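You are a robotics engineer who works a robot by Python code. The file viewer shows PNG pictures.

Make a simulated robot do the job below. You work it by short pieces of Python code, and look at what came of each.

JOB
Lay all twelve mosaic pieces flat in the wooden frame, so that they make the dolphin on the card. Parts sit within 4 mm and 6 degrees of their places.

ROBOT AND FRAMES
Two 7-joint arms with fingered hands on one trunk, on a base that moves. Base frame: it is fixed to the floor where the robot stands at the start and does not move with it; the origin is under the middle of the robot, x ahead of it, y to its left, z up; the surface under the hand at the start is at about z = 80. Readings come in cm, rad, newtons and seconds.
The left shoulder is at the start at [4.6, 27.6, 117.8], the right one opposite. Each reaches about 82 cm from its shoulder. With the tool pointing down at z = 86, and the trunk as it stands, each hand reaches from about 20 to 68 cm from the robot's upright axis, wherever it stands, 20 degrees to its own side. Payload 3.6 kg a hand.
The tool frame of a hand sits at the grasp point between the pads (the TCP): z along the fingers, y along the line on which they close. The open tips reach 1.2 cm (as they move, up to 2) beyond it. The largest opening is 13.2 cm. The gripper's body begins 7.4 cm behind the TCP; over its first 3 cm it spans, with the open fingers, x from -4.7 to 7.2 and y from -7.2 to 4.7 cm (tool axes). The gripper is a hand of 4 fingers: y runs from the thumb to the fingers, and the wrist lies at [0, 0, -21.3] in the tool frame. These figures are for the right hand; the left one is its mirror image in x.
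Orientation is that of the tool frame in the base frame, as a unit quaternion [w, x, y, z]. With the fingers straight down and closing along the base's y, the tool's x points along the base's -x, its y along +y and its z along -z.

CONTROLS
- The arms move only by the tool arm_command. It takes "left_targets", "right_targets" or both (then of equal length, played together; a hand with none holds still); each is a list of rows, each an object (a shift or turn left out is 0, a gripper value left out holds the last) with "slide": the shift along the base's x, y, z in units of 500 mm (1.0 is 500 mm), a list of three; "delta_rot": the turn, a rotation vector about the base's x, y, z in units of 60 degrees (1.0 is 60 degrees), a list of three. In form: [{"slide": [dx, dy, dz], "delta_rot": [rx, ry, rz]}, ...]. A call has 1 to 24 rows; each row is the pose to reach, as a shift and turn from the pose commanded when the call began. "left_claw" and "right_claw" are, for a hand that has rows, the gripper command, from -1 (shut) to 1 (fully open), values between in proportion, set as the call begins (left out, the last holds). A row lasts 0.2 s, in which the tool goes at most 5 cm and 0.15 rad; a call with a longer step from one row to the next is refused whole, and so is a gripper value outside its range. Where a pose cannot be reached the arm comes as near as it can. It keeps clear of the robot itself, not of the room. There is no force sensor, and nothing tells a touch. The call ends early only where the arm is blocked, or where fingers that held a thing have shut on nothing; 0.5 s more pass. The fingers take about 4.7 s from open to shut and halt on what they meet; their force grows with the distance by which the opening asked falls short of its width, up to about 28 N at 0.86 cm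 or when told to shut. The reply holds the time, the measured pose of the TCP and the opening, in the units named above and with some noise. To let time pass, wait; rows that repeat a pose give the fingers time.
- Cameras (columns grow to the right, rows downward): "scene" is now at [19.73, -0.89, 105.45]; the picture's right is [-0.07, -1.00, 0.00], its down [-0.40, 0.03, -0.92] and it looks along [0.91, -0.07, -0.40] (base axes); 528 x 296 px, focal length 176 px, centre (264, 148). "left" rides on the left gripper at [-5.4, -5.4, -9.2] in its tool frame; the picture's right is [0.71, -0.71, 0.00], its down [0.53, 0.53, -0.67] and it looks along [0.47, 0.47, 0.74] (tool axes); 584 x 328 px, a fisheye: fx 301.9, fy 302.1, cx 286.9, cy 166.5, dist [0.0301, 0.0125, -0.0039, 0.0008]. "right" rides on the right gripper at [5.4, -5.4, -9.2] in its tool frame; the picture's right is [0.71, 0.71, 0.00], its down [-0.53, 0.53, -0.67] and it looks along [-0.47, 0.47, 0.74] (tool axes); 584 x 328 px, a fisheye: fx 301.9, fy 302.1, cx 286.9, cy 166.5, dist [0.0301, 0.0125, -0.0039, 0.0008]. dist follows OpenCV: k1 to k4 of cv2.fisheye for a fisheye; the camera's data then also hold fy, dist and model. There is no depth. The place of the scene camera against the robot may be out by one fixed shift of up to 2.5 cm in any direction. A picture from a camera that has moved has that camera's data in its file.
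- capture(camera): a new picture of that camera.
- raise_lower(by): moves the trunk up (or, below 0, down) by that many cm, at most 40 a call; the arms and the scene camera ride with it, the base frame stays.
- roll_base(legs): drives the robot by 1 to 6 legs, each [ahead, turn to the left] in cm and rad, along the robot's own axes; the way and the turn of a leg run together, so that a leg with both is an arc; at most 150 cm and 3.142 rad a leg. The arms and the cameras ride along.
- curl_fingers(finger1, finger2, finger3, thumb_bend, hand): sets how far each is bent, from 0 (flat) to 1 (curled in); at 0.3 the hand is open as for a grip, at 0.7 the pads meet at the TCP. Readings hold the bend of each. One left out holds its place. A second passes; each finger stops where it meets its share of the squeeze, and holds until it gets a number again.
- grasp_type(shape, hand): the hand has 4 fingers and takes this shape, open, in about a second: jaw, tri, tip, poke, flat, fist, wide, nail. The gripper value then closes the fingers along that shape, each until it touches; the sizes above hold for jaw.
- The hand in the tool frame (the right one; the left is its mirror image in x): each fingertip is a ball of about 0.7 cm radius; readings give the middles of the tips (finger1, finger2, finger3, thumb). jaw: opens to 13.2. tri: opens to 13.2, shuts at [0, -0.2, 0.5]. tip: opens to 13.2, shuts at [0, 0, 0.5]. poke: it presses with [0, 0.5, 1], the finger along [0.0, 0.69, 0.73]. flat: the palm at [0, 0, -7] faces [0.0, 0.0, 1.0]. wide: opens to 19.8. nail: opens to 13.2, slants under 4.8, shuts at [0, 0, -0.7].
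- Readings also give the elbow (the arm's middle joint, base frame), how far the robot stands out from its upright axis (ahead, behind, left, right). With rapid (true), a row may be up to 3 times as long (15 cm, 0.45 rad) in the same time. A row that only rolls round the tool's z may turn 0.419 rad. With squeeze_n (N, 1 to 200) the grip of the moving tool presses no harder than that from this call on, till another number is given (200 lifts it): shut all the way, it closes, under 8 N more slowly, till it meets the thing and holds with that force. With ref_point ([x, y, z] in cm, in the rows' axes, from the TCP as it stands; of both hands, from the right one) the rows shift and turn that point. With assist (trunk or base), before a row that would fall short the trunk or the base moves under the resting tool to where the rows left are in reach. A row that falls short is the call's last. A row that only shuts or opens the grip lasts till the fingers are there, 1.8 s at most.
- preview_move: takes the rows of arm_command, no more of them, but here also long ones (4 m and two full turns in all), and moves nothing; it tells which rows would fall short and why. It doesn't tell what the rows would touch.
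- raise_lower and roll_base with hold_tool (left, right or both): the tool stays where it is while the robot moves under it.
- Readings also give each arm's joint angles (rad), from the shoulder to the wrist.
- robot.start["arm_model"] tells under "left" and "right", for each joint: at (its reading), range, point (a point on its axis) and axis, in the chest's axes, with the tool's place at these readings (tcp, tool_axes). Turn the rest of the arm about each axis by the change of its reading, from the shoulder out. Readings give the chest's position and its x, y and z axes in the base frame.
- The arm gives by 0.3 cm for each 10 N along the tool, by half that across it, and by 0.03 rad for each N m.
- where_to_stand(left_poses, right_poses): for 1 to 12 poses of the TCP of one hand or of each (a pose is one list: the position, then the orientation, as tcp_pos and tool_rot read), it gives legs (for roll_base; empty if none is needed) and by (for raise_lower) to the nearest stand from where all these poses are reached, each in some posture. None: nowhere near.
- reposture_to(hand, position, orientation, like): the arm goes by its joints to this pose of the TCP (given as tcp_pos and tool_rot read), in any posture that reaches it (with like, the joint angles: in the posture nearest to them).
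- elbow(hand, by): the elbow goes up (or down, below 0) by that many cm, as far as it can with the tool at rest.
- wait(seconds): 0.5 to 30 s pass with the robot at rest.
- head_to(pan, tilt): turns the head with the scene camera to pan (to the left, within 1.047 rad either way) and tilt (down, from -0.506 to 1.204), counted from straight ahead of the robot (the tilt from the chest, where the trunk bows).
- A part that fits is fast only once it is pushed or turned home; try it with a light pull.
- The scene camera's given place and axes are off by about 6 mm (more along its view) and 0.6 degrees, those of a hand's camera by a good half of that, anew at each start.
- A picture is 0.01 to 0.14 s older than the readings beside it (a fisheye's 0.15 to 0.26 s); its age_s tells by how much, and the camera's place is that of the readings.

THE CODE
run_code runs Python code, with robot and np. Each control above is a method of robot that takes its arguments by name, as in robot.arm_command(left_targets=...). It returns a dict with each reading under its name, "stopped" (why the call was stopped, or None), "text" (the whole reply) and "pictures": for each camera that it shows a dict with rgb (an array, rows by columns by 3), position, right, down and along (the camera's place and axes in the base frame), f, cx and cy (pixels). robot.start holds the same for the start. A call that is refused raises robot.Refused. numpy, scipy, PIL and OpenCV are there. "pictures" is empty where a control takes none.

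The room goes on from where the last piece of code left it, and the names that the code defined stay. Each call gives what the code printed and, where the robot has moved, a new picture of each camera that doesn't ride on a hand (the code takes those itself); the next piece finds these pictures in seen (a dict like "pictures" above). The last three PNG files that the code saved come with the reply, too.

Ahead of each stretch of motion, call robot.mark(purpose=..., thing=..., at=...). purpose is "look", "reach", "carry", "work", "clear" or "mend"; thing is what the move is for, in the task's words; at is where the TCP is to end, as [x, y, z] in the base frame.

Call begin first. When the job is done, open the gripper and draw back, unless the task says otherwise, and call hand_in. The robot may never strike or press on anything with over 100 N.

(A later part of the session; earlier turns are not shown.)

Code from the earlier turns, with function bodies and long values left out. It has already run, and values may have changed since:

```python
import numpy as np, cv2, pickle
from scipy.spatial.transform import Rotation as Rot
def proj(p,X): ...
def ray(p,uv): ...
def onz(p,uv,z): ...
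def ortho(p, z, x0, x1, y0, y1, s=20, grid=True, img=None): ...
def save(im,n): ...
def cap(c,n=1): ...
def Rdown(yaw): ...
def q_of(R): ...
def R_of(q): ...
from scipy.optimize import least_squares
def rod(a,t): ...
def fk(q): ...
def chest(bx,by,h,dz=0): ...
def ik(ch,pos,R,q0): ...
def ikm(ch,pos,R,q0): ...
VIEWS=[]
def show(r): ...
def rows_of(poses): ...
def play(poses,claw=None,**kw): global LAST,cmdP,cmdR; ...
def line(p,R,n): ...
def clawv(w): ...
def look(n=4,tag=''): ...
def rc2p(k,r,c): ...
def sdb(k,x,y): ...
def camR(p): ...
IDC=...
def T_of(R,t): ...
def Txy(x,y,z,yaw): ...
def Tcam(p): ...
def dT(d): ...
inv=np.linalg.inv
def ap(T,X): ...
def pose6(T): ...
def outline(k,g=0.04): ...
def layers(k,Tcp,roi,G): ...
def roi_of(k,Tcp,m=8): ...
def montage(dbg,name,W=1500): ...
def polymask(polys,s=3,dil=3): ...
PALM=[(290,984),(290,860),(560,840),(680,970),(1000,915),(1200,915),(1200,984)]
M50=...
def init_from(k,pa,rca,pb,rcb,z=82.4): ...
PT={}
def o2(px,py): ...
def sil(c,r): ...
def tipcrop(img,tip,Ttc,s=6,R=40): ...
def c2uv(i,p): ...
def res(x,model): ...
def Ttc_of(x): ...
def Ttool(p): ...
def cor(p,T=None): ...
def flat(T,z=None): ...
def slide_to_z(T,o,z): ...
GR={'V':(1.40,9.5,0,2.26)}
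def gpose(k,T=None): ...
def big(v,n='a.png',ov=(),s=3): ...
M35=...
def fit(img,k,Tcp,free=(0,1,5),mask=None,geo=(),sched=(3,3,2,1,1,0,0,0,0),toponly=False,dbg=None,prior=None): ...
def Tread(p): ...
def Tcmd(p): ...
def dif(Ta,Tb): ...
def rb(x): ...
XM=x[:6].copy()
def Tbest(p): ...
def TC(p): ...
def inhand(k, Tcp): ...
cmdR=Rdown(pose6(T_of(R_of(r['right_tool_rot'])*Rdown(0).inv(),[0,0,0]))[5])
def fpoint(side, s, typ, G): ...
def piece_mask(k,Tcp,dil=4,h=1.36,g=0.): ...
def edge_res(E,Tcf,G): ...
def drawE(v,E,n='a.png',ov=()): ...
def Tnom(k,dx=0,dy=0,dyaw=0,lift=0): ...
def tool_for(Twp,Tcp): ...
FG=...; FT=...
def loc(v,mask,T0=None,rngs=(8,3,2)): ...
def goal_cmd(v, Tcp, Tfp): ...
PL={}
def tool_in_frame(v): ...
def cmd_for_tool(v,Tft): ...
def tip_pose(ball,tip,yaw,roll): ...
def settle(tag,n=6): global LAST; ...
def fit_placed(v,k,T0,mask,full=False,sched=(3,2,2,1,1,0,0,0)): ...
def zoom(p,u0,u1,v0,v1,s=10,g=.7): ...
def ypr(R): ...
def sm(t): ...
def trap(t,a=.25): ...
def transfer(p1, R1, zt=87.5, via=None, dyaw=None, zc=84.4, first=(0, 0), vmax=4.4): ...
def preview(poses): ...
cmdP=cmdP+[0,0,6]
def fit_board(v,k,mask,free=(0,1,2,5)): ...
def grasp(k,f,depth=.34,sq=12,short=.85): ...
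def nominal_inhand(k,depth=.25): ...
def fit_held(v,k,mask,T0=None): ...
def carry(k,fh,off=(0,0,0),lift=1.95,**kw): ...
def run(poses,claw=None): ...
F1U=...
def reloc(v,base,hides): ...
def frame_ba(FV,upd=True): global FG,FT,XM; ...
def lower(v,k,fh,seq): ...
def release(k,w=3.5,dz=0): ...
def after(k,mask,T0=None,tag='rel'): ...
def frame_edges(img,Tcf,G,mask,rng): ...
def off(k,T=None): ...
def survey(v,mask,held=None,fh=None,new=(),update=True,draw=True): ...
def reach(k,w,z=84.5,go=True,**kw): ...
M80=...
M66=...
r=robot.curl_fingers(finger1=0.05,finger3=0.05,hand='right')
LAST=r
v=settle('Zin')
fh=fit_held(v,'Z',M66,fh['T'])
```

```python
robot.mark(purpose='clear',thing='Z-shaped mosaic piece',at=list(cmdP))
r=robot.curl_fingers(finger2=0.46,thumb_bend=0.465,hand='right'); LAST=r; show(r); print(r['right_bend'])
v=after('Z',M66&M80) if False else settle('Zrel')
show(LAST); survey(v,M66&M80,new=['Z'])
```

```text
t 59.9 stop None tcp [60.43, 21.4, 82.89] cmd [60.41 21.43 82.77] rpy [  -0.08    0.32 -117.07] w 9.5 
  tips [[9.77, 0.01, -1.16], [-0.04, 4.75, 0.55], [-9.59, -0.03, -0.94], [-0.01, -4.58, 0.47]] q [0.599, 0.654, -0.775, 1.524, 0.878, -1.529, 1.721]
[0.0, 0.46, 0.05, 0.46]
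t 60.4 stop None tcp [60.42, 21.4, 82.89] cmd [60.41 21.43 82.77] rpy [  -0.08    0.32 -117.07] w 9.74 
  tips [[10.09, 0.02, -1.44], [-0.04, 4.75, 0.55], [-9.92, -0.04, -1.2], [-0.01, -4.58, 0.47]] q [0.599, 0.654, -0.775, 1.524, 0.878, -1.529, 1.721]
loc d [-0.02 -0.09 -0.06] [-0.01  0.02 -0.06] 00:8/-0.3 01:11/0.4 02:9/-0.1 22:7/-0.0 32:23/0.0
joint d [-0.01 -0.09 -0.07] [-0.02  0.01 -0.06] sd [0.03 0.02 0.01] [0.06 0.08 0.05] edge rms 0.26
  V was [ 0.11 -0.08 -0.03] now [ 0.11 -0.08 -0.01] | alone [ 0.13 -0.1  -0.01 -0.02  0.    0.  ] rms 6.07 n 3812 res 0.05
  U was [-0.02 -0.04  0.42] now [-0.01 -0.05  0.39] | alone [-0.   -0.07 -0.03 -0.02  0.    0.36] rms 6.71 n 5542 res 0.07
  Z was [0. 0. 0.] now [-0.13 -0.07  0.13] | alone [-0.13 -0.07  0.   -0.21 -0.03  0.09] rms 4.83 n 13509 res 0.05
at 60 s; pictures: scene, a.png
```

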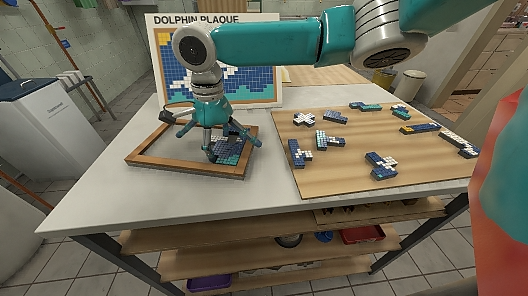

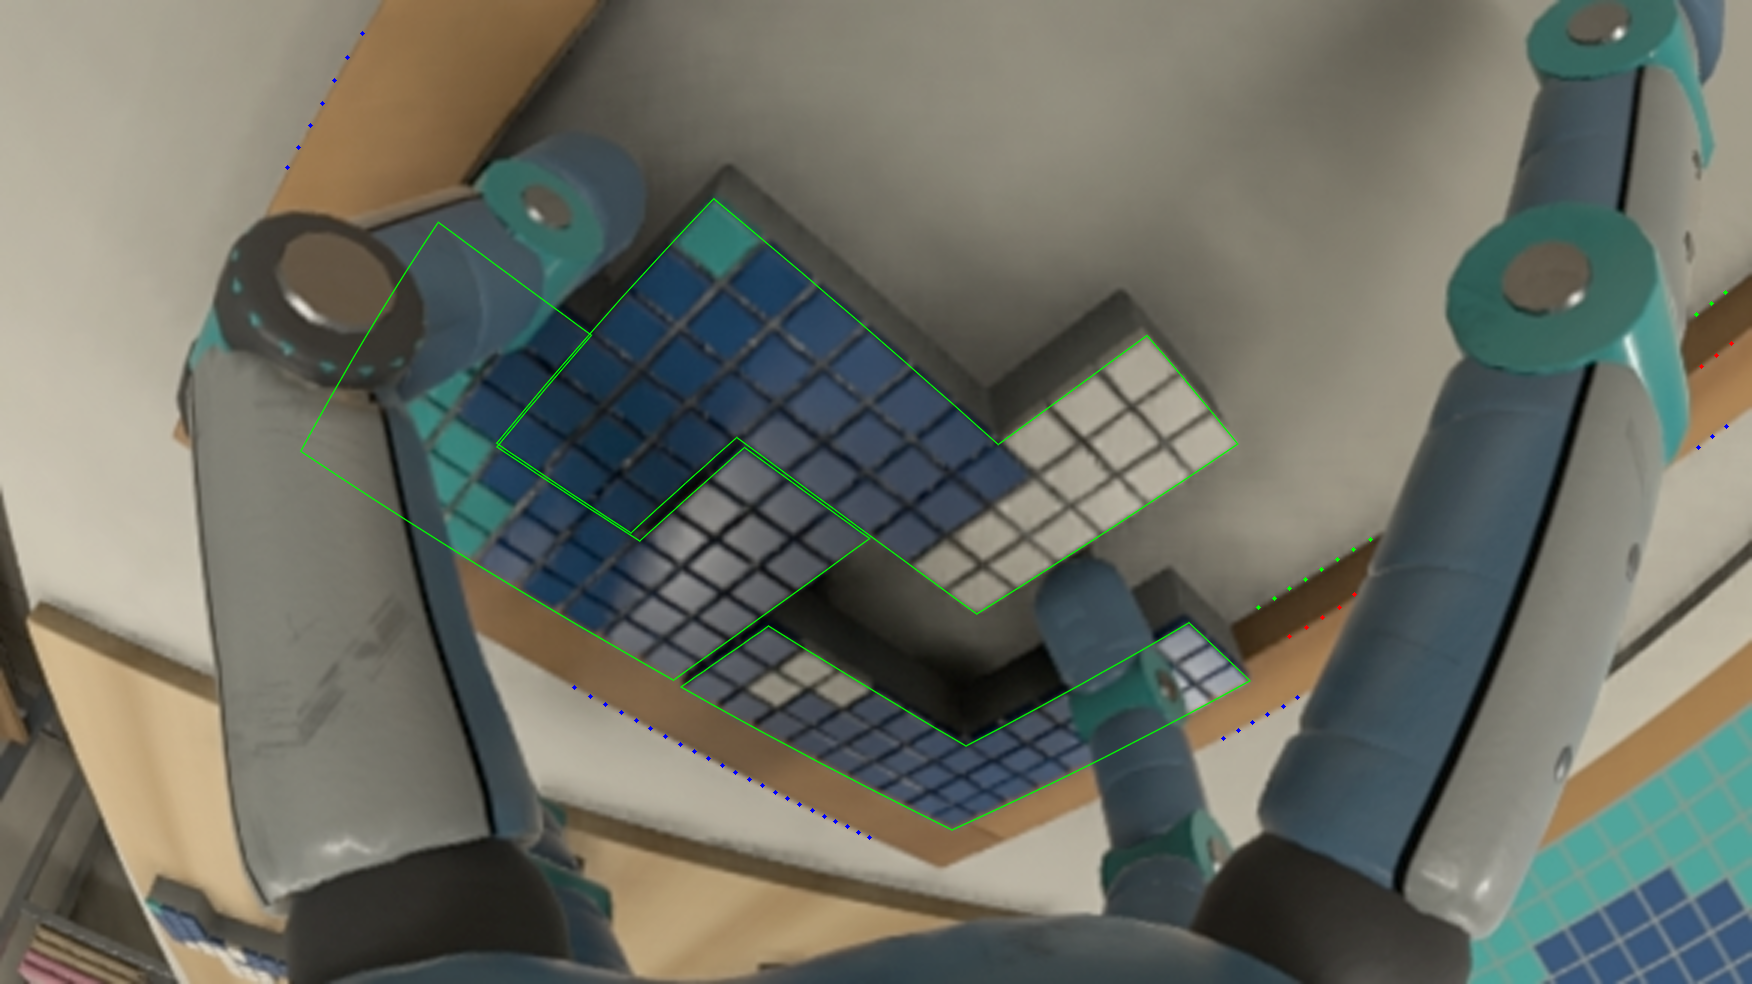

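```python
def fvec(d): return FT[:3,:3]@np.array(d,float)
p=cmdP+fvec([.54,0,0])
robot.mark(purpose='work',thing='Z-shaped mosaic piece',at=list(p))
play([(cmdP+fvec([.35,0,0]),cmdR),(p,cmdR)])
v=settle('Znudge'); survey(v,M66&M80,new=['Z'])
```

```text
t 61.1 stop None tcp [60.71, 21.22, 82.73] cmd [60.89 21.18 82.77] rpy [  -0.08    0.32 -117.07] w 9.74 
  tips [[10.09, 0.02, -1.44], [-0.04, 4.75, 0.55], [-10.14, 0.04, -1.57], [-0.01, -4.58, 0.47]] q [0.6, 0.66, -0.771, 1.511, 0.883, -1.524, 1.707]
loc d [ 0.02 -0.06 -0.06] [-0.05  0.05 -0.02] 00:9/-0.3 01:12/0.4 02:10/-0.1 22:10/0.0 32:22/-0.0
joint d [ 0.04 -0.06 -0.07] [-0.04  0.03 -0.03] sd [0.03 0.02 0.01] [0.06 0.08 0.05] edge rms 0.22
  V was [ 0.11 -0.08 -0.01] now [ 0.1  -0.09 -0.  ] | alone [ 0.11 -0.1  -0.01 -0.01  0.02 -0.  ] rms 5.84 n 4122 res 0.03
  U was [-0.01 -0.05  0.39] now [-0.03 -0.05  0.42] | alone [-0.02 -0.07 -0.02 -0.01  0.02  0.42] rms 7.15 n 5238 res 0.05
  Z was [-0.13 -0.07  0.13] now [-0.01 -0.06  0.23] | alone [-0.01 -0.06  0.   -0.35 -0.02  0.11] rms 4.95 n 13240 res 0.08
at 62 s; pictures: scene, a.png
```

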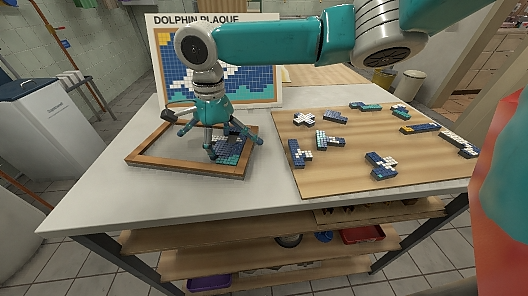

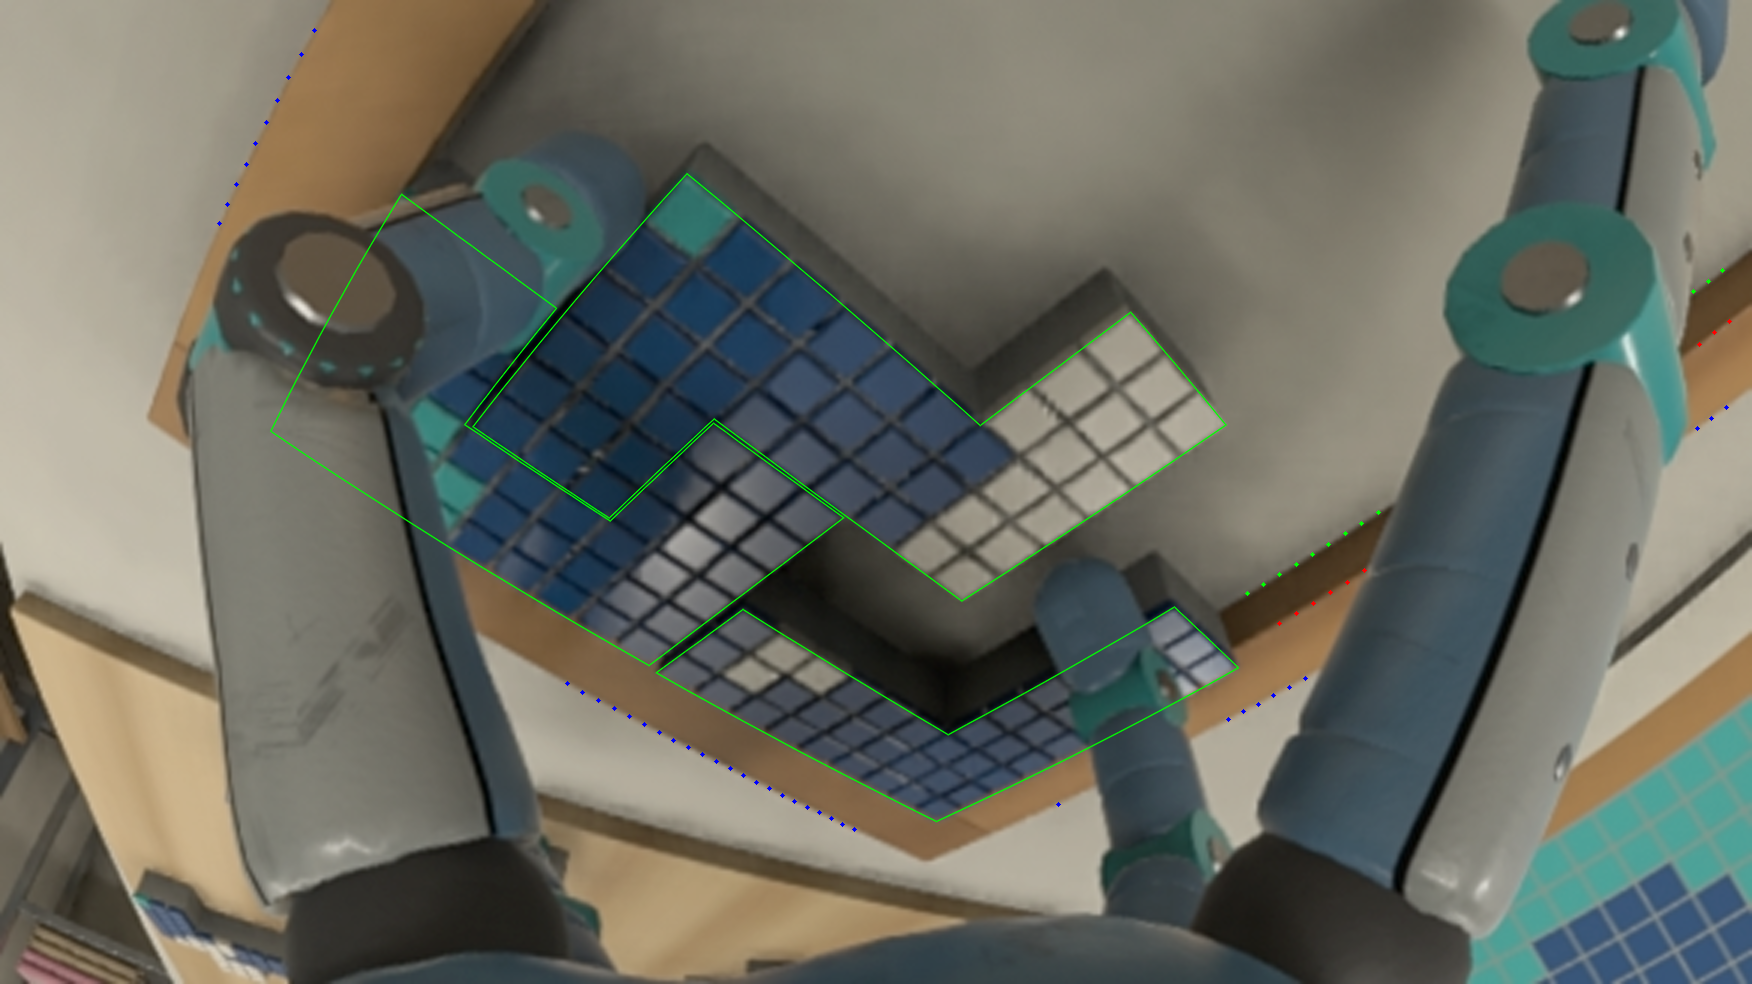

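```python
GR.update(N=(5.0,5.82,-90,4.68),Y=(1.0,4.82,90,4.68),L=(1.5,7.3,90,2.28))
def finger_room(k,w):
    g,yaw=gpose(k); R=Rot.from_euler('z',yaw,degrees=True); out={}
    for nm,ps in dict(f2=[(0,w/2+.7+d) for d in (0,.5,1)],th=[(0,-w/2-.7-d) for d in (0,.5,1,1.5)],f3=[(d,0) for d in (7.6,8.3,9)],f1=[(-d,0) for d in (7.6,8.3,9)]).items():
        X=g+R.apply([p+(0,) for p in ps]); best=(9,'')
        for j in PT:
            if j==k or j in PL: continue
            q=ap(inv(PT[j]),X); best=min(best,(round(float(sdb(j,q[None,:,0],q[None,:,1]).min())-.75,2),j))
        out[nm]=best
    print(k,out)
finger_room('N',5.7)
robot.mark(purpose='clear',thing='Z-shaped mosaic piece',at=list(cmdP+[0,0,2]))
play([(cmdP+fvec([-.2,0,.4]),cmdR),(cmdP+fvec([-.3,0,2.0]),cmdR)])
v=reach('N',5.7,zt=87); print(LAST['right_shape'])
f=fit_board(v,'N',M50&M66&F1U)
big(v,ov=[(ap(f['T'],outline('N')),(255,0,0))])
```

```text
N {'f2': (4.25, 'F'), 'th': (4.25, 'F'), 'f3': (0.97, 'W'), 'f1': (3.29, 'P')}
t 62.4 stop None tcp [60.41, 21.39, 84.77] cmd [60.62 21.32 84.77] rpy [  -0.08    0.32 -117.07] w 9.73 
  tips [[10.09, 0.02, -1.44], [-0.04, 4.75, 0.55], [-10.19, -0.02, -1.51], [-0.01, -4.58, 0.47]] q [0.609, 0.677, -0.752, 1.573, 0.899, -1.574, 1.735]
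[ 67.55 -29.34  82.  ] -100.34625479822539
16 rows; preview: every row is in reach
right fingertips at the last pose, as now bent (base frame): [[69.3, -19.4, 83.8], [72.1, -30.2, 81.9], [65.7, -39.4, 83.8], [62.9, -28.5, 81.8]]
t 65.8 stop None tcp [67.41, -29.46, 84.66] cmd [ 67.55 -29.34  84.5 ] rpy [  -0.19    0.31 -100.46] w 5.63 
  tips [[9.01, 0.01, -0.39], [-0.01, 3.5, 0.5], [-9.36, 0.0, -0.6], [-0.01, -3.53, 0.51]] q [-0.023, 1.337, -0.36, 1.016, 1.574, -1.124, 0.187]
elbow [41.37, -26.58, 118.68]
tip
N moved [-0.01 -0.12 -0.03 -0.   -0.    0.03] inhand [ 0.08  0.04 -2.57 -0.12 -0.1   0.07] rms 5.27 n 14012
at 66 s; pictures: scene, a.png
```

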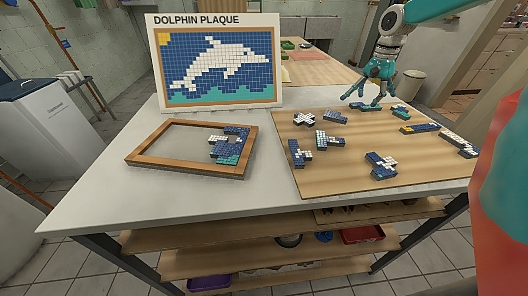

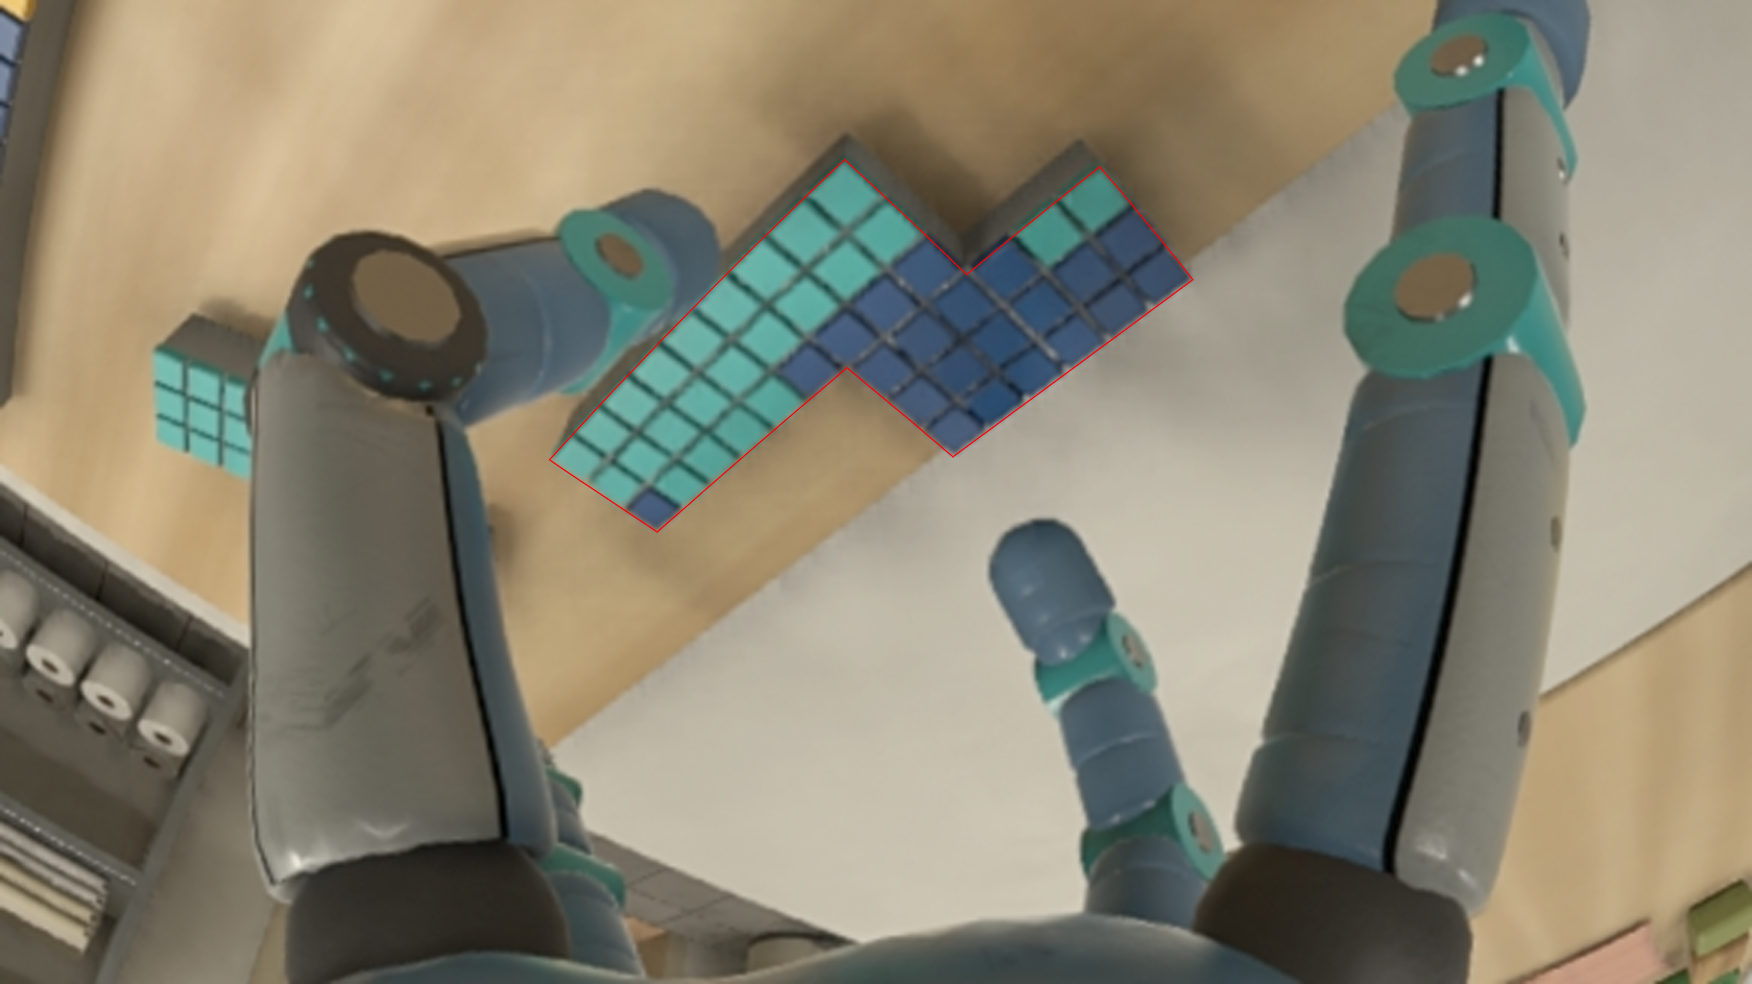

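```python
M57=polymask([PALM,[(250,850),(243,400),(285,300),(350,228),(440,248),(555,230),(590,207),(650,186),(700,205),(722,250),(680,315),(590,392),(470,428),(520,700),(580,780),(625,880),(640,984),(290,984)],[(987,565),(1010,525),(1060,518),(1112,600),(1158,670),(1185,785),(1225,850),(1200,930),(1085,930),(1080,830),(1033,680)]])&F1U
r=grasp('N',f,depth=.34)
v=look(6,'Ngrip'); M42=M50&M35; fh=fit_held(v,'N',M42&F1U)
big(v,ov=[(ap(fh['T'],outline('N')),(255,0,0))])
```

```text
t 67.3 stop None tcp [67.51, -29.33, 82.38] cmd [ 67.57 -29.43  82.27] rpy [  -0.18    0.15 -100.46] w 5.63 
  tips [[9.01, 0.01, -0.39], [-0.01, 3.5, 0.5], [-9.36, 0.0, -0.6], [-0.01, -3.53, 0.51]] q [0.021, 1.278, -0.384, 0.937, 1.543, -1.108, 0.148]
t 68.8 stop None tcp [67.52, -29.33, 82.38] cmd [ 67.57 -29.43  82.27] rpy [  -0.18    0.15 -100.46] w 4.28 
  tips [[8.31, 0.04, -0.01], [0.03, 2.77, 0.5], [-8.45, -0.03, 0.02], [0.04, -2.69, 0.47]] q [0.021, 1.278, -0.384, 0.937, 1.543, -1.107, 0.15]
N held [-0.04  0.15 -0.23 -0.4   0.38  0.26] 5.46 12874
at 69 s; pictures: scene, a.png
```

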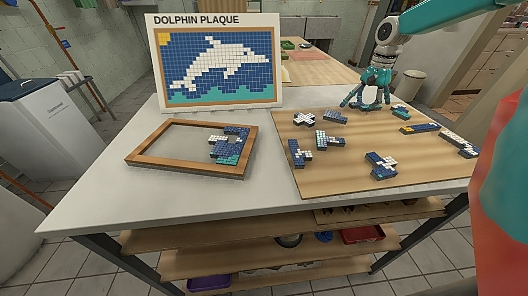

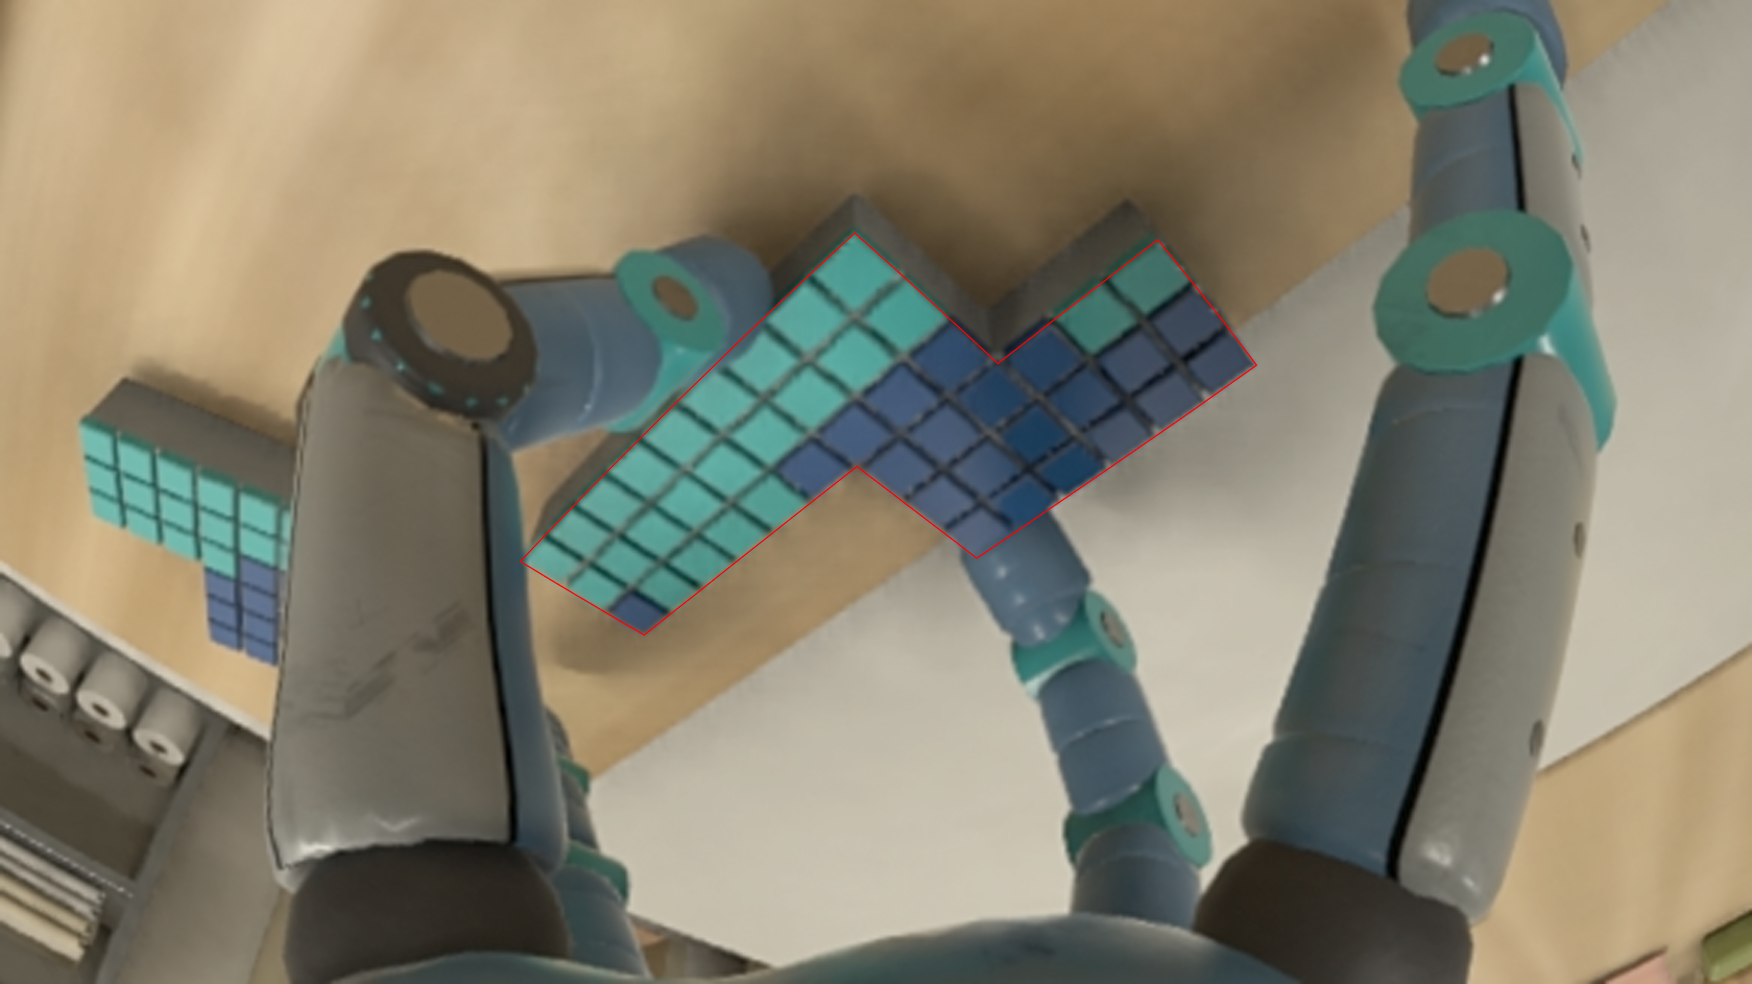

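```python
M42=polymask([PALM,[(263,840),(293,400),(345,300),(410,248),(490,272),(615,268),(640,248),(710,233),(755,252),(778,300),(735,365),(640,432),(522,455),(552,710),(590,770),(630,880),(645,984),(290,984)],[(957,550),(1050,505),(1092,580),(1138,650),(1165,765),(1213,835),(1200,930),(1070,930),(1062,825),(1008,660)]])&F1U
fh=fit_held(v,'N',M42,fh['T'])
carry('N',fh,off=(0.03,.1,0),zt=87)
v=settle('Nover'); fh=fit_held(v,'N',M42,fh['T']); survey(v,M42,'N',fh)
```

```text
N held [-0.04  0.16 -0.23 -0.42  0.37  0.25] 5.42 13805
19 rows; preview: every row is in reach
right fingertips at the last pose, as now bent (base frame): [[62.8, 34.2, 84.7], [61.5, 25.6, 84.2], [55.1, 19.3, 84.6], [56.6, 28.1, 84.1]]
t 73.2 stop None tcp [58.98, 26.87, 84.66] cmd [59.06 26.85 84.58] rpy [   0.34    0.33 -116.91] w 4.28 
  tips [[7.67, 0.02, 0.37], [0.03, 2.77, 0.5], [-8.14, 0.0, 0.14], [0.04, -2.69, 0.47]] q [0.7, 0.55, -0.82, 1.477, 0.864, -1.581, 1.803]
N held [-0.03  0.17 -0.25 -0.82 -0.01  0.16] 5.12 13834
loc d [ 0.03 -0.02 -0.1 ] [ 0.03  0.01 -0.27] 00:21/-0.2 01:21/0.3 02:21/-0.1 10:4/0.7 11:16/-0.2 20:10/0.1 32:7/-0.1
joint d [ 0.04 -0.04 -0.1 ] [-0.01 -0.06 -0.18] sd [0.03 0.03 0.02] [0.06 0.07 0.05] edge rms 0.43
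  V was [ 0.1  -0.09 -0.  ] now [ 0.1  -0.04  0.37] | alone [ 0.09 -0.04  0.   -0.02 -0.03  0.52] rms 6.63 n 2070 res 0.05
  U was [-0.03 -0.05  0.42] now [-0.   -0.04  0.49] | alone [-0.01 -0.03  0.02 -0.02 -0.03  0.54] rms 4.03 n 2530 res 0.03
  Z was [-0.01 -0.06  0.23] now [ 0.03 -0.06  0.5 ] | alone [ 0.04 -0.08 -0.02 -0.02 -0.03  0.63] rms 4.19 n 3165 res 0.06
HELD off [ 0.02  0.16  1.98 -0.55 -0.28  0.29]
at 74 s; pictures: scene, a.png
```

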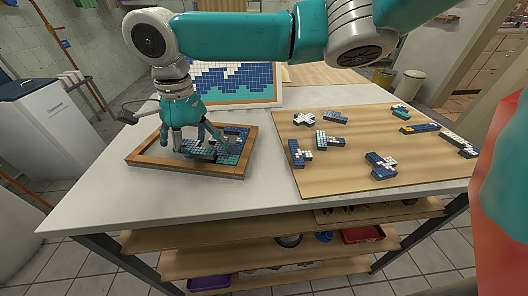

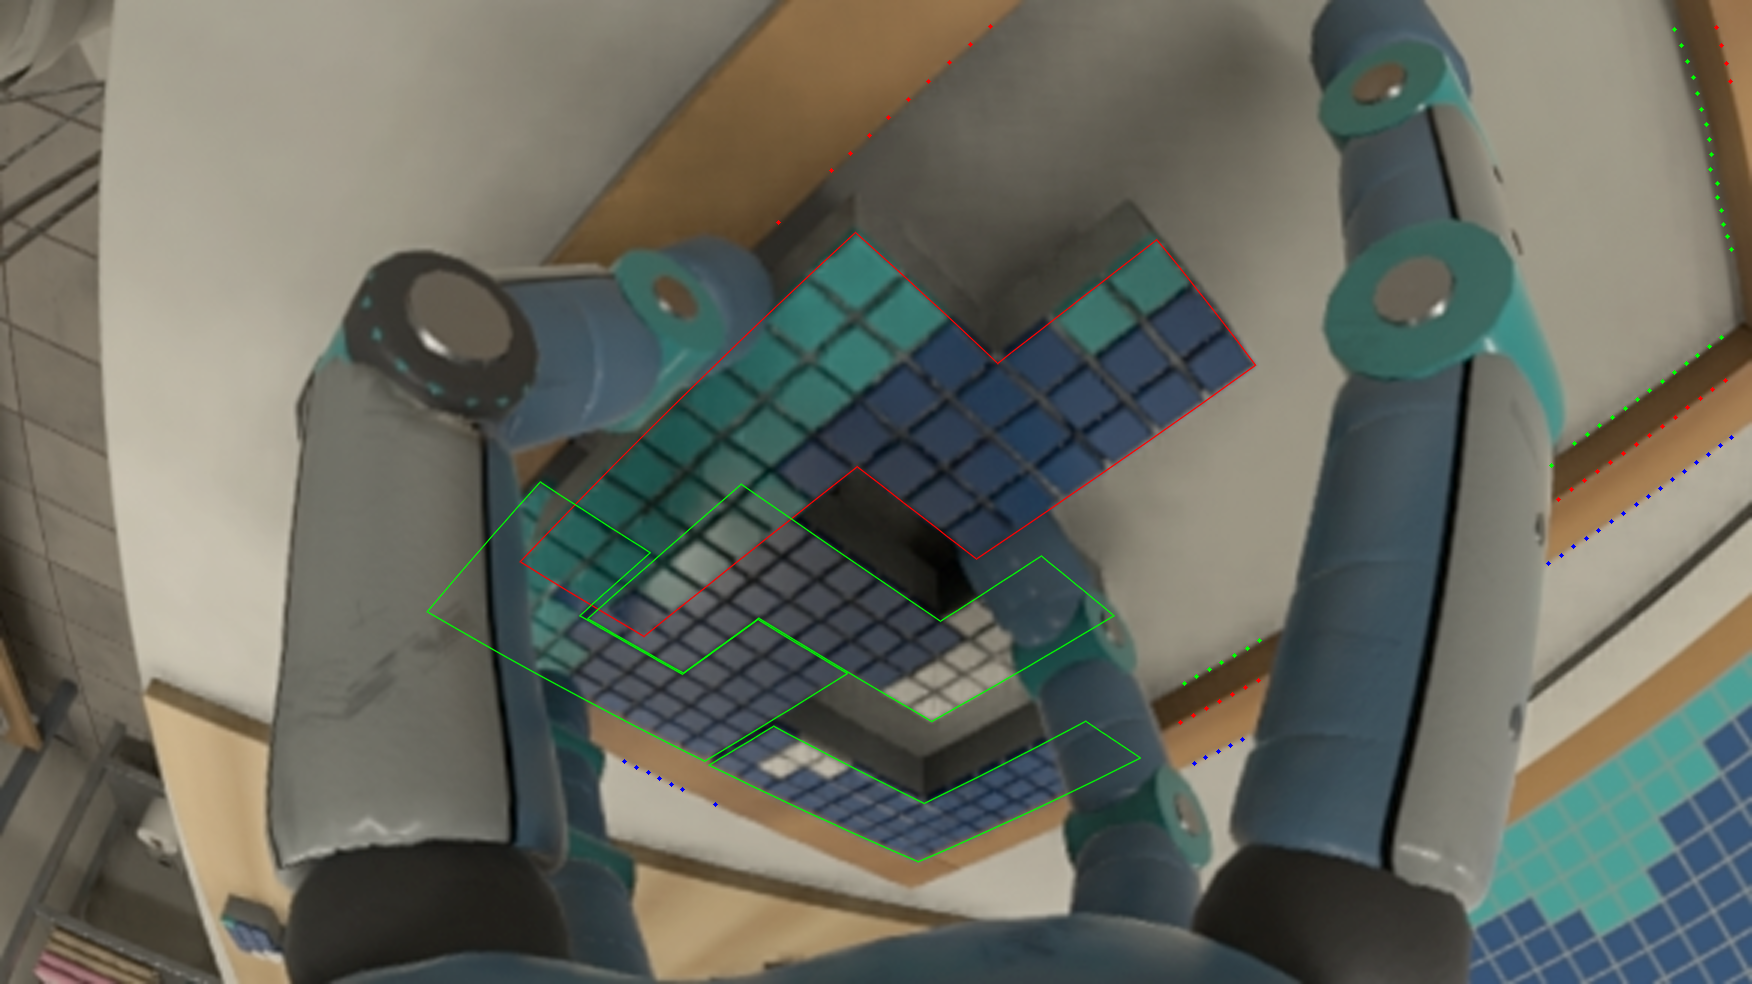

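```python
vNo=v
lower(v,'N',fh,[(0.01,.08,.15,1.7),(0.01,.05,.15,1.1),(-.02,0.02,.15,.82)])
v=settle('Nin'); fh=fit_held(v,'N',M42,fh['T']); survey(v,M42,'N',fh); vin=v
```

```text
t 74.5 stop None tcp [58.85, 26.65, 83.44] cmd [58.96 26.74 83.42] rpy [   0.24    1.06 -117.23] w 4.3 
  tips [[7.67, 0.02, 0.37], [0.03, 2.77, 0.5], [-8.14, 0.0, 0.14], [0.04, -2.69, 0.47]] q [0.679, 0.546, -0.822, 1.466, 0.848, -1.548, 1.798]
N held [-0.03  0.14 -0.25 -0.87 -0.5   0.16] 5.31 13876
loc d [ 0.07 -0.02 -0.13] [ 0.03 -0.03 -0.15] 00:18/-0.3 01:21/0.3 02:17/-0.1 11:3/-0.2 20:8/0.1 32:1/-0.1
joint d [ 0.07 -0.02 -0.12] [ 0.01 -0.05 -0.11] sd [0.03 0.02 0.02] [0.07 0.08 0.05] edge rms 0.25
  V was [ 0.1  -0.09 -0.  ] now [ 0.1  -0.04  0.24] | alone [ 0.09 -0.04  0.   -0.01 -0.02  0.39] rms 6.77 n 2061 res 0.05
  U was [-0.   -0.04  0.49] now [-0.01 -0.04  0.5 ] | alone [-0.03 -0.01  0.03 -0.01 -0.02  0.5 ] rms 4.54 n 2671 res 0.06
  Z was [ 0.03 -0.06  0.5 ] now [ 0.03 -0.06  0.6 ] | alone [ 0.04 -0.08 -0.01 -0.01 -0.02  0.66] rms 4.49 n 4461 res 0.04
HELD off [-0.08  0.    0.85  0.07 -0.59 -0.04]
at 75 s; pictures: scene, a.png
```

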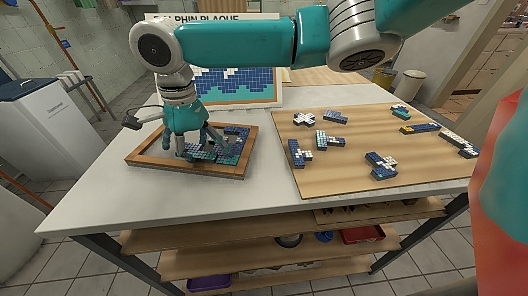

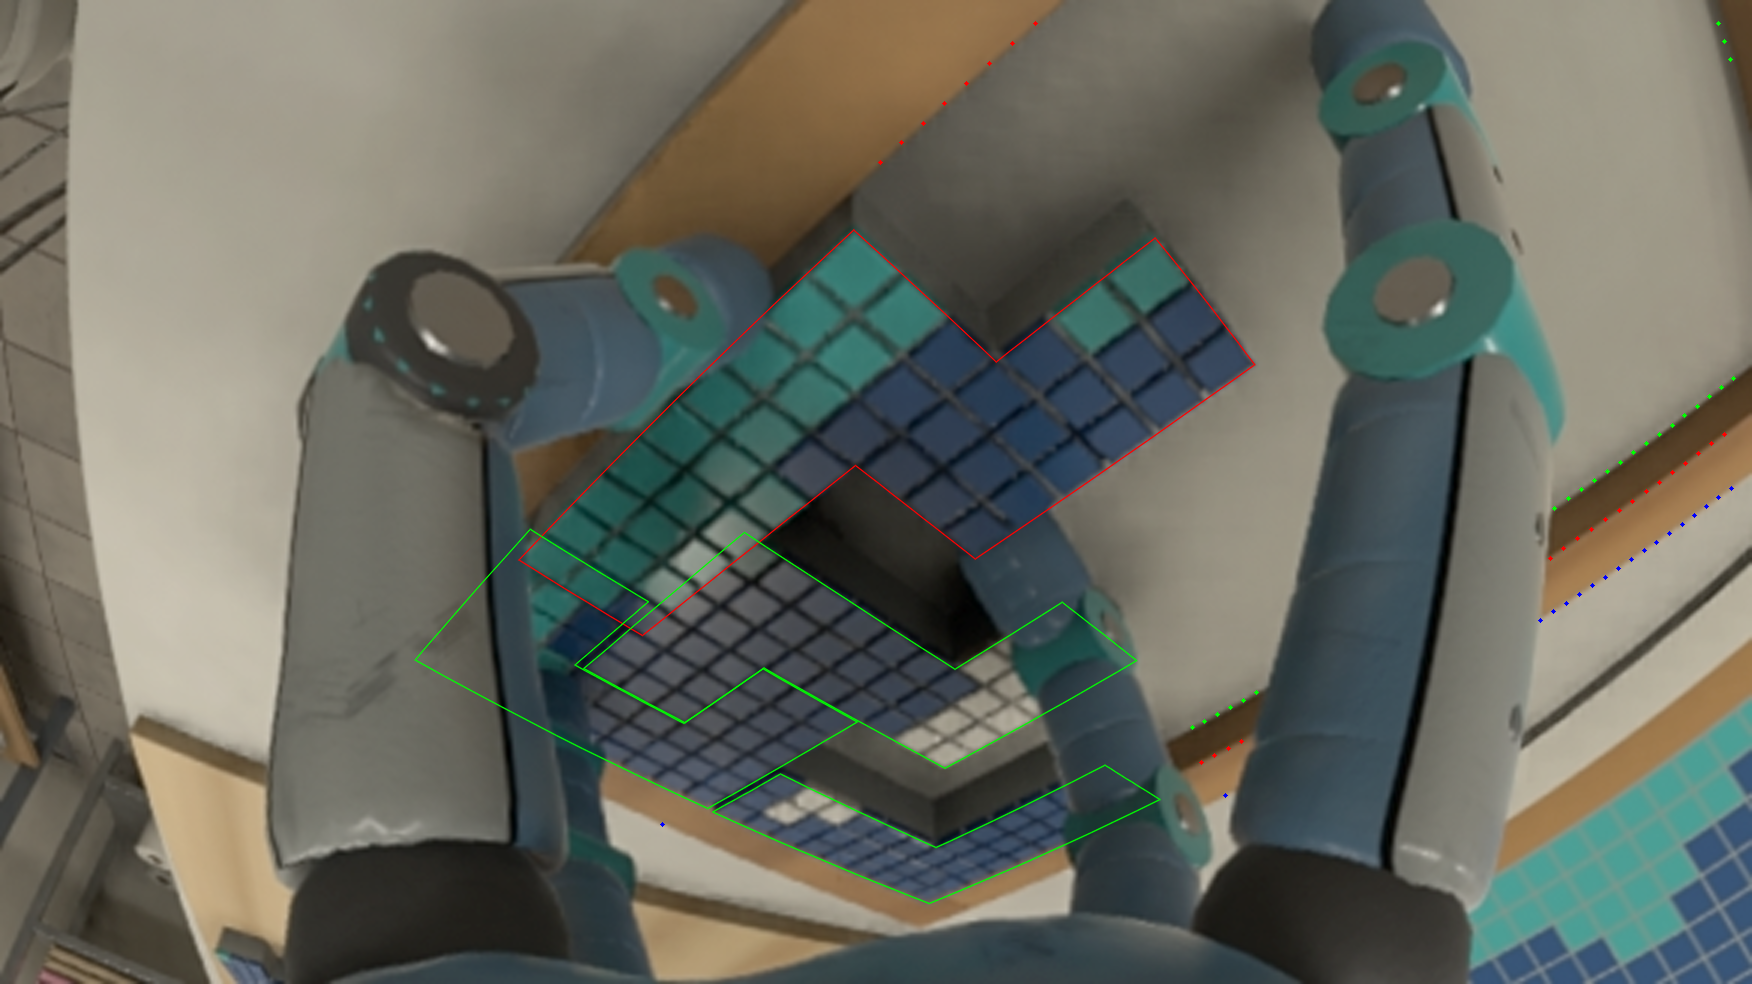

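```python
def release(k,w=3.5,d=(0,0,0)):
    p=cmdP+fvec(d); robot.mark(purpose='clear',thing=k+'-shaped mosaic piece',at=list(p))
    return play([(p,cmdR)]*(1 if not np.any(d) else 3),claw=clawv(w))
release('N',5.6); v=settle('Nrel'); survey(v,M57,new=['N'])
```

```text
t 76.5 stop None tcp [58.83, 26.66, 83.47] cmd [58.96 26.74 83.42] rpy [   0.24    1.06 -117.23] w 5.52 
  tips [[9.35, -0.03, -0.7], [-0.06, 3.51, 0.49], [-9.62, 0.01, -0.94], [-0.02, -3.59, 0.58]] q [0.679, 0.546, -0.822, 1.468, 0.848, -1.548, 1.798]
loc d [ 0.14 -0.06 -0.18] [ 0.03  0.01 -0.11] 00:13/-0.2 01:14/0.3 02:12/0.0 11:4/-0.1 20:7/0.0
joint d [ 0.11 -0.05 -0.16] [ 0.04  0.03 -0.09] sd [0.03 0.03 0.02] [0.06 0.07 0.05] edge rms 0.27
  V was [ 0.1  -0.09 -0.  ] now [0.09 0.05 0.23] | alone [ 0.1   0.05 -0.    0.03 -0.01  0.38] rms 6.38 n 2173 res 0.04
  U was [-0.01 -0.04  0.5 ] now [-0.01  0.05  0.66] | alone [-0.03  0.08  0.03  0.03 -0.01  0.66] rms 4.23 n 3958 res 0.07
  Z was [ 0.03 -0.06  0.6 ] now [0.03 0.02 0.63] | alone [ 0.05  0.01 -0.02  0.03 -0.01  0.68] rms 5.12 n 5174 res 0.05
  N was [0. 0. 0.] now [-0.02 -0.03 -0.46] | alone [-0.02 -0.03  0.   -0.26  0.38 -0.65] rms 5.61 n 13229 res 0.13
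at 77 s; pictures: scene, a.png
```

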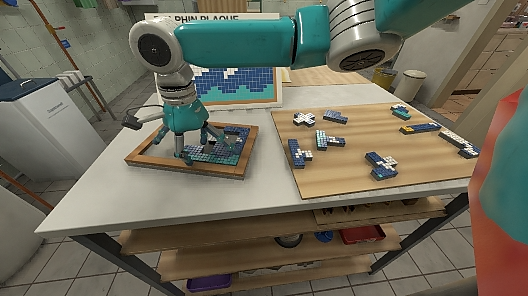

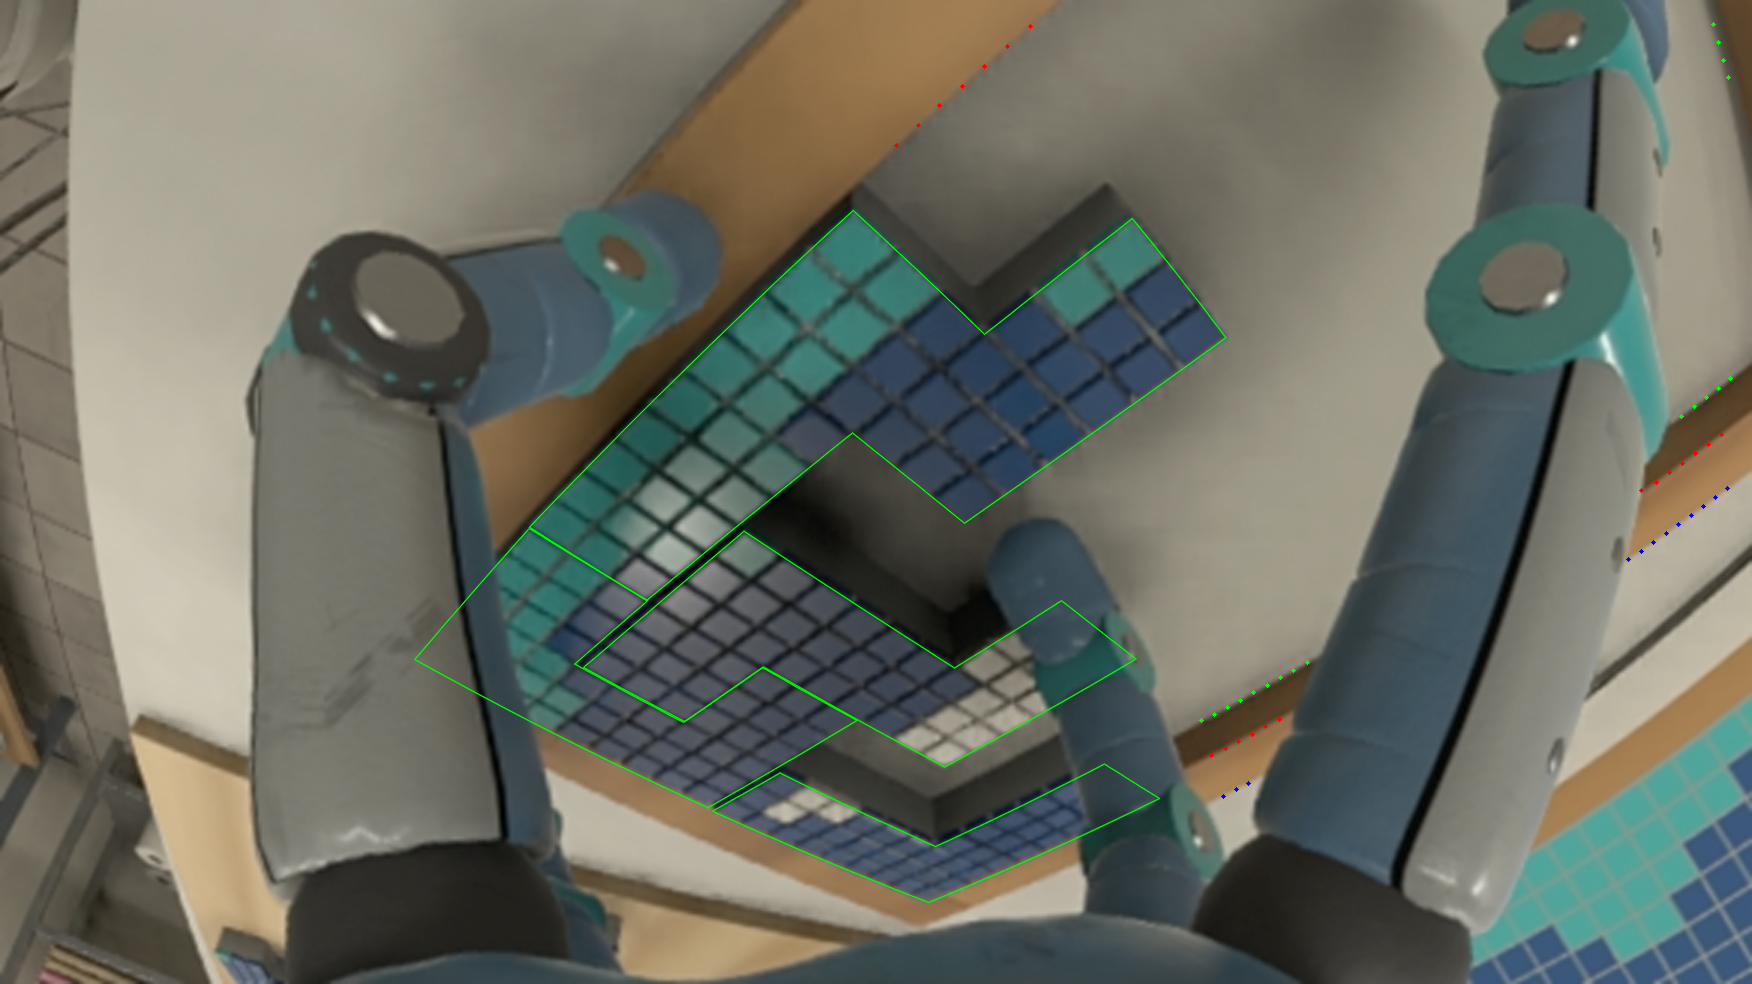

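```python
byt={p['tag']:p for p in VIEWS}
def global_ba(tags,ident,intr=True,upd=False):
    FV=[byt[t] for t in tags]; ids=[]
    for p in FV:
        for k in p.get('pf',{}):
            i=ident(p['tag'],k)
            if i and i not in ids: ids.append(i)
    nb=len(ids)*3
    def undist(uv,x):
        c=np.array([286.9,166.5]); d=uv-c; r2=(d**2).sum(-1,keepdims=True)/302**2
        return c+x[1:3]+d*(1+x[0]*1e-3+x[3]*1e-3*r2)
    def rf(x,parts=False):
        out=[]; G=x[:4]; K=x[4:8]; bias=x[8:12]; Q=x[13:13+nb].reshape(-1,3); D=x[13+nb:].reshape(-1,6); lab=[]
        for p,d in zip(FV,D):
            T=p['Tfc']@dT(d); Ti=inv(T); uv=undist(np.array([e[2] for e in p['E']]),K)
            E=[(e[0],e[1],u) for e,u in zip(p['E'],uv)]
            out.append((edge_res(E,Ti,G)-bias[[e[1] for e in E]])/.45); lab.append((p['tag'],'E'))
            out.append(dif(FT@T,Tbest(p)@Ttc_of(XM))/([.1]*3+[.15]*3)); lab.append((p['tag'],'prior'))
            for k,f in p.get('pf',{}).items():
                i=ident(p['tag'],k)
                if i: out.append(((proj(IDC,ap(Ti@Tnom(k,*Q[ids.index(i)],x[12]),f['X']))-undist(f['uv'],K))/.3).ravel()); lab.append((p['tag'],k))
        out.append(np.r_[(G[1]-G[0]-4.8)/.003,K/([3,1,1,3] if intr else 1e-3),bias/.5,x[12]/.03])
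        return (out,lab) if parts else np.concatenate(out)
    x0=np.r_[FG,np.zeros(9),np.ravel([off(i[0]) for i in ids]),np.zeros(6*len(FV))]
    s=least_squares(rf,x0,loss='soft_l1',max_nfev=15); x=s.x
    print('FG',np.round(x[:4],3).tolist(),'K',x[4:8],'bias',x[8:12],'dz',round(x[12],3),'cost',round(s.cost,1))
    Q=dict(zip(ids,x[13:13+nb].reshape(-1,3))); print(Q)
    o,l=rf(x,True); print([(a,b,round(float(np.sqrt((r**2).mean())),1)) for r,(a,b) in zip(o,l) if np.sqrt((r**2).mean())>.7])
    return x,Q
tags=['drv','Vover','Vin','Vpush','Uover','Uin','Urel','Zover','Zin','Zrel','Znudge','Nover','Nin','Nrel']
idn=lambda t,k: None if t=='Uover' else k+'0' if (k=='Z' and t=='Zrel') else k+'1' if (k=='Z' and t=='Znudge') else k
x,Q=global_ba(tags,idn,False); x,Q=global_ba(tags,idn,True)
```

```text
FG [7.263, 12.048, 1.974, 0.956] K [ 0. -0.  0.  0.] bias [ 0.03 -0.05  0.02  0.02] dz 0.012 cost 294.1
{'V': array([ 0.11, -0.05,  0.06]), 'U': array([-0.02, -0.02,  0.61]), 'Z0': array([-0.14, -0.04,  0.56]), 'Z1': array([-0.01, -0.03,  0.59]), 'Z': array([ 0.02, -0.04,  0.62]), 'N': array([-0.02, -0.09, -0.47])}
[('Vover', 'E', 0.9), ('Uover', 'E', 1.1), ('Uin', 'E', 1.3), ('Zover', 'prior', 0.8), ('Zin', 'prior', 0.8), ('Zrel', 'prior', 0.8), ('Zrel', 'Z', 0.8), ('Nover', 'E', 0.9), ('Nover', 'prior', 0.8), ('Nin', 'prior', 0.8), ('Nrel', 'E', 1.0), ('Nrel', 'prior', 0.7)]
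FG [7.263, 12.049, 1.974, 0.956] K [ 0.   -0.    0.01 -0.  ] bias [ 0.03 -0.05  0.02  0.02] dz 0.012 cost 294.1
{'V': array([ 0.11, -0.05,  0.06]), 'U': array([-0.02, -0.02,  0.61]), 'Z0': array([-0.14, -0.04,  0.56]), 'Z1': array([-0.01, -0.03,  0.59]), 'Z': array([ 0.02, -0.04,  0.62]), 'N': array([-0.02, -0.09, -0.47])}
[('Vover', 'E', 0.9), ('Uover', 'E', 1.1), ('Uin', 'E', 1.3), ('Zover', 'prior', 0.8), ('Zin', 'prior', 0.8), ('Zrel', 'prior', 0.8), ('Zrel', 'Z', 0.8), ('Nover', 'E', 0.9), ('Nover', 'prior', 0.8), ('Nin', 'prior', 0.8), ('Nrel', 'E', 1.0), ('Nrel', 'prior', 0.7)]
at 77 s; pictures: none, as the robot has not moved
```

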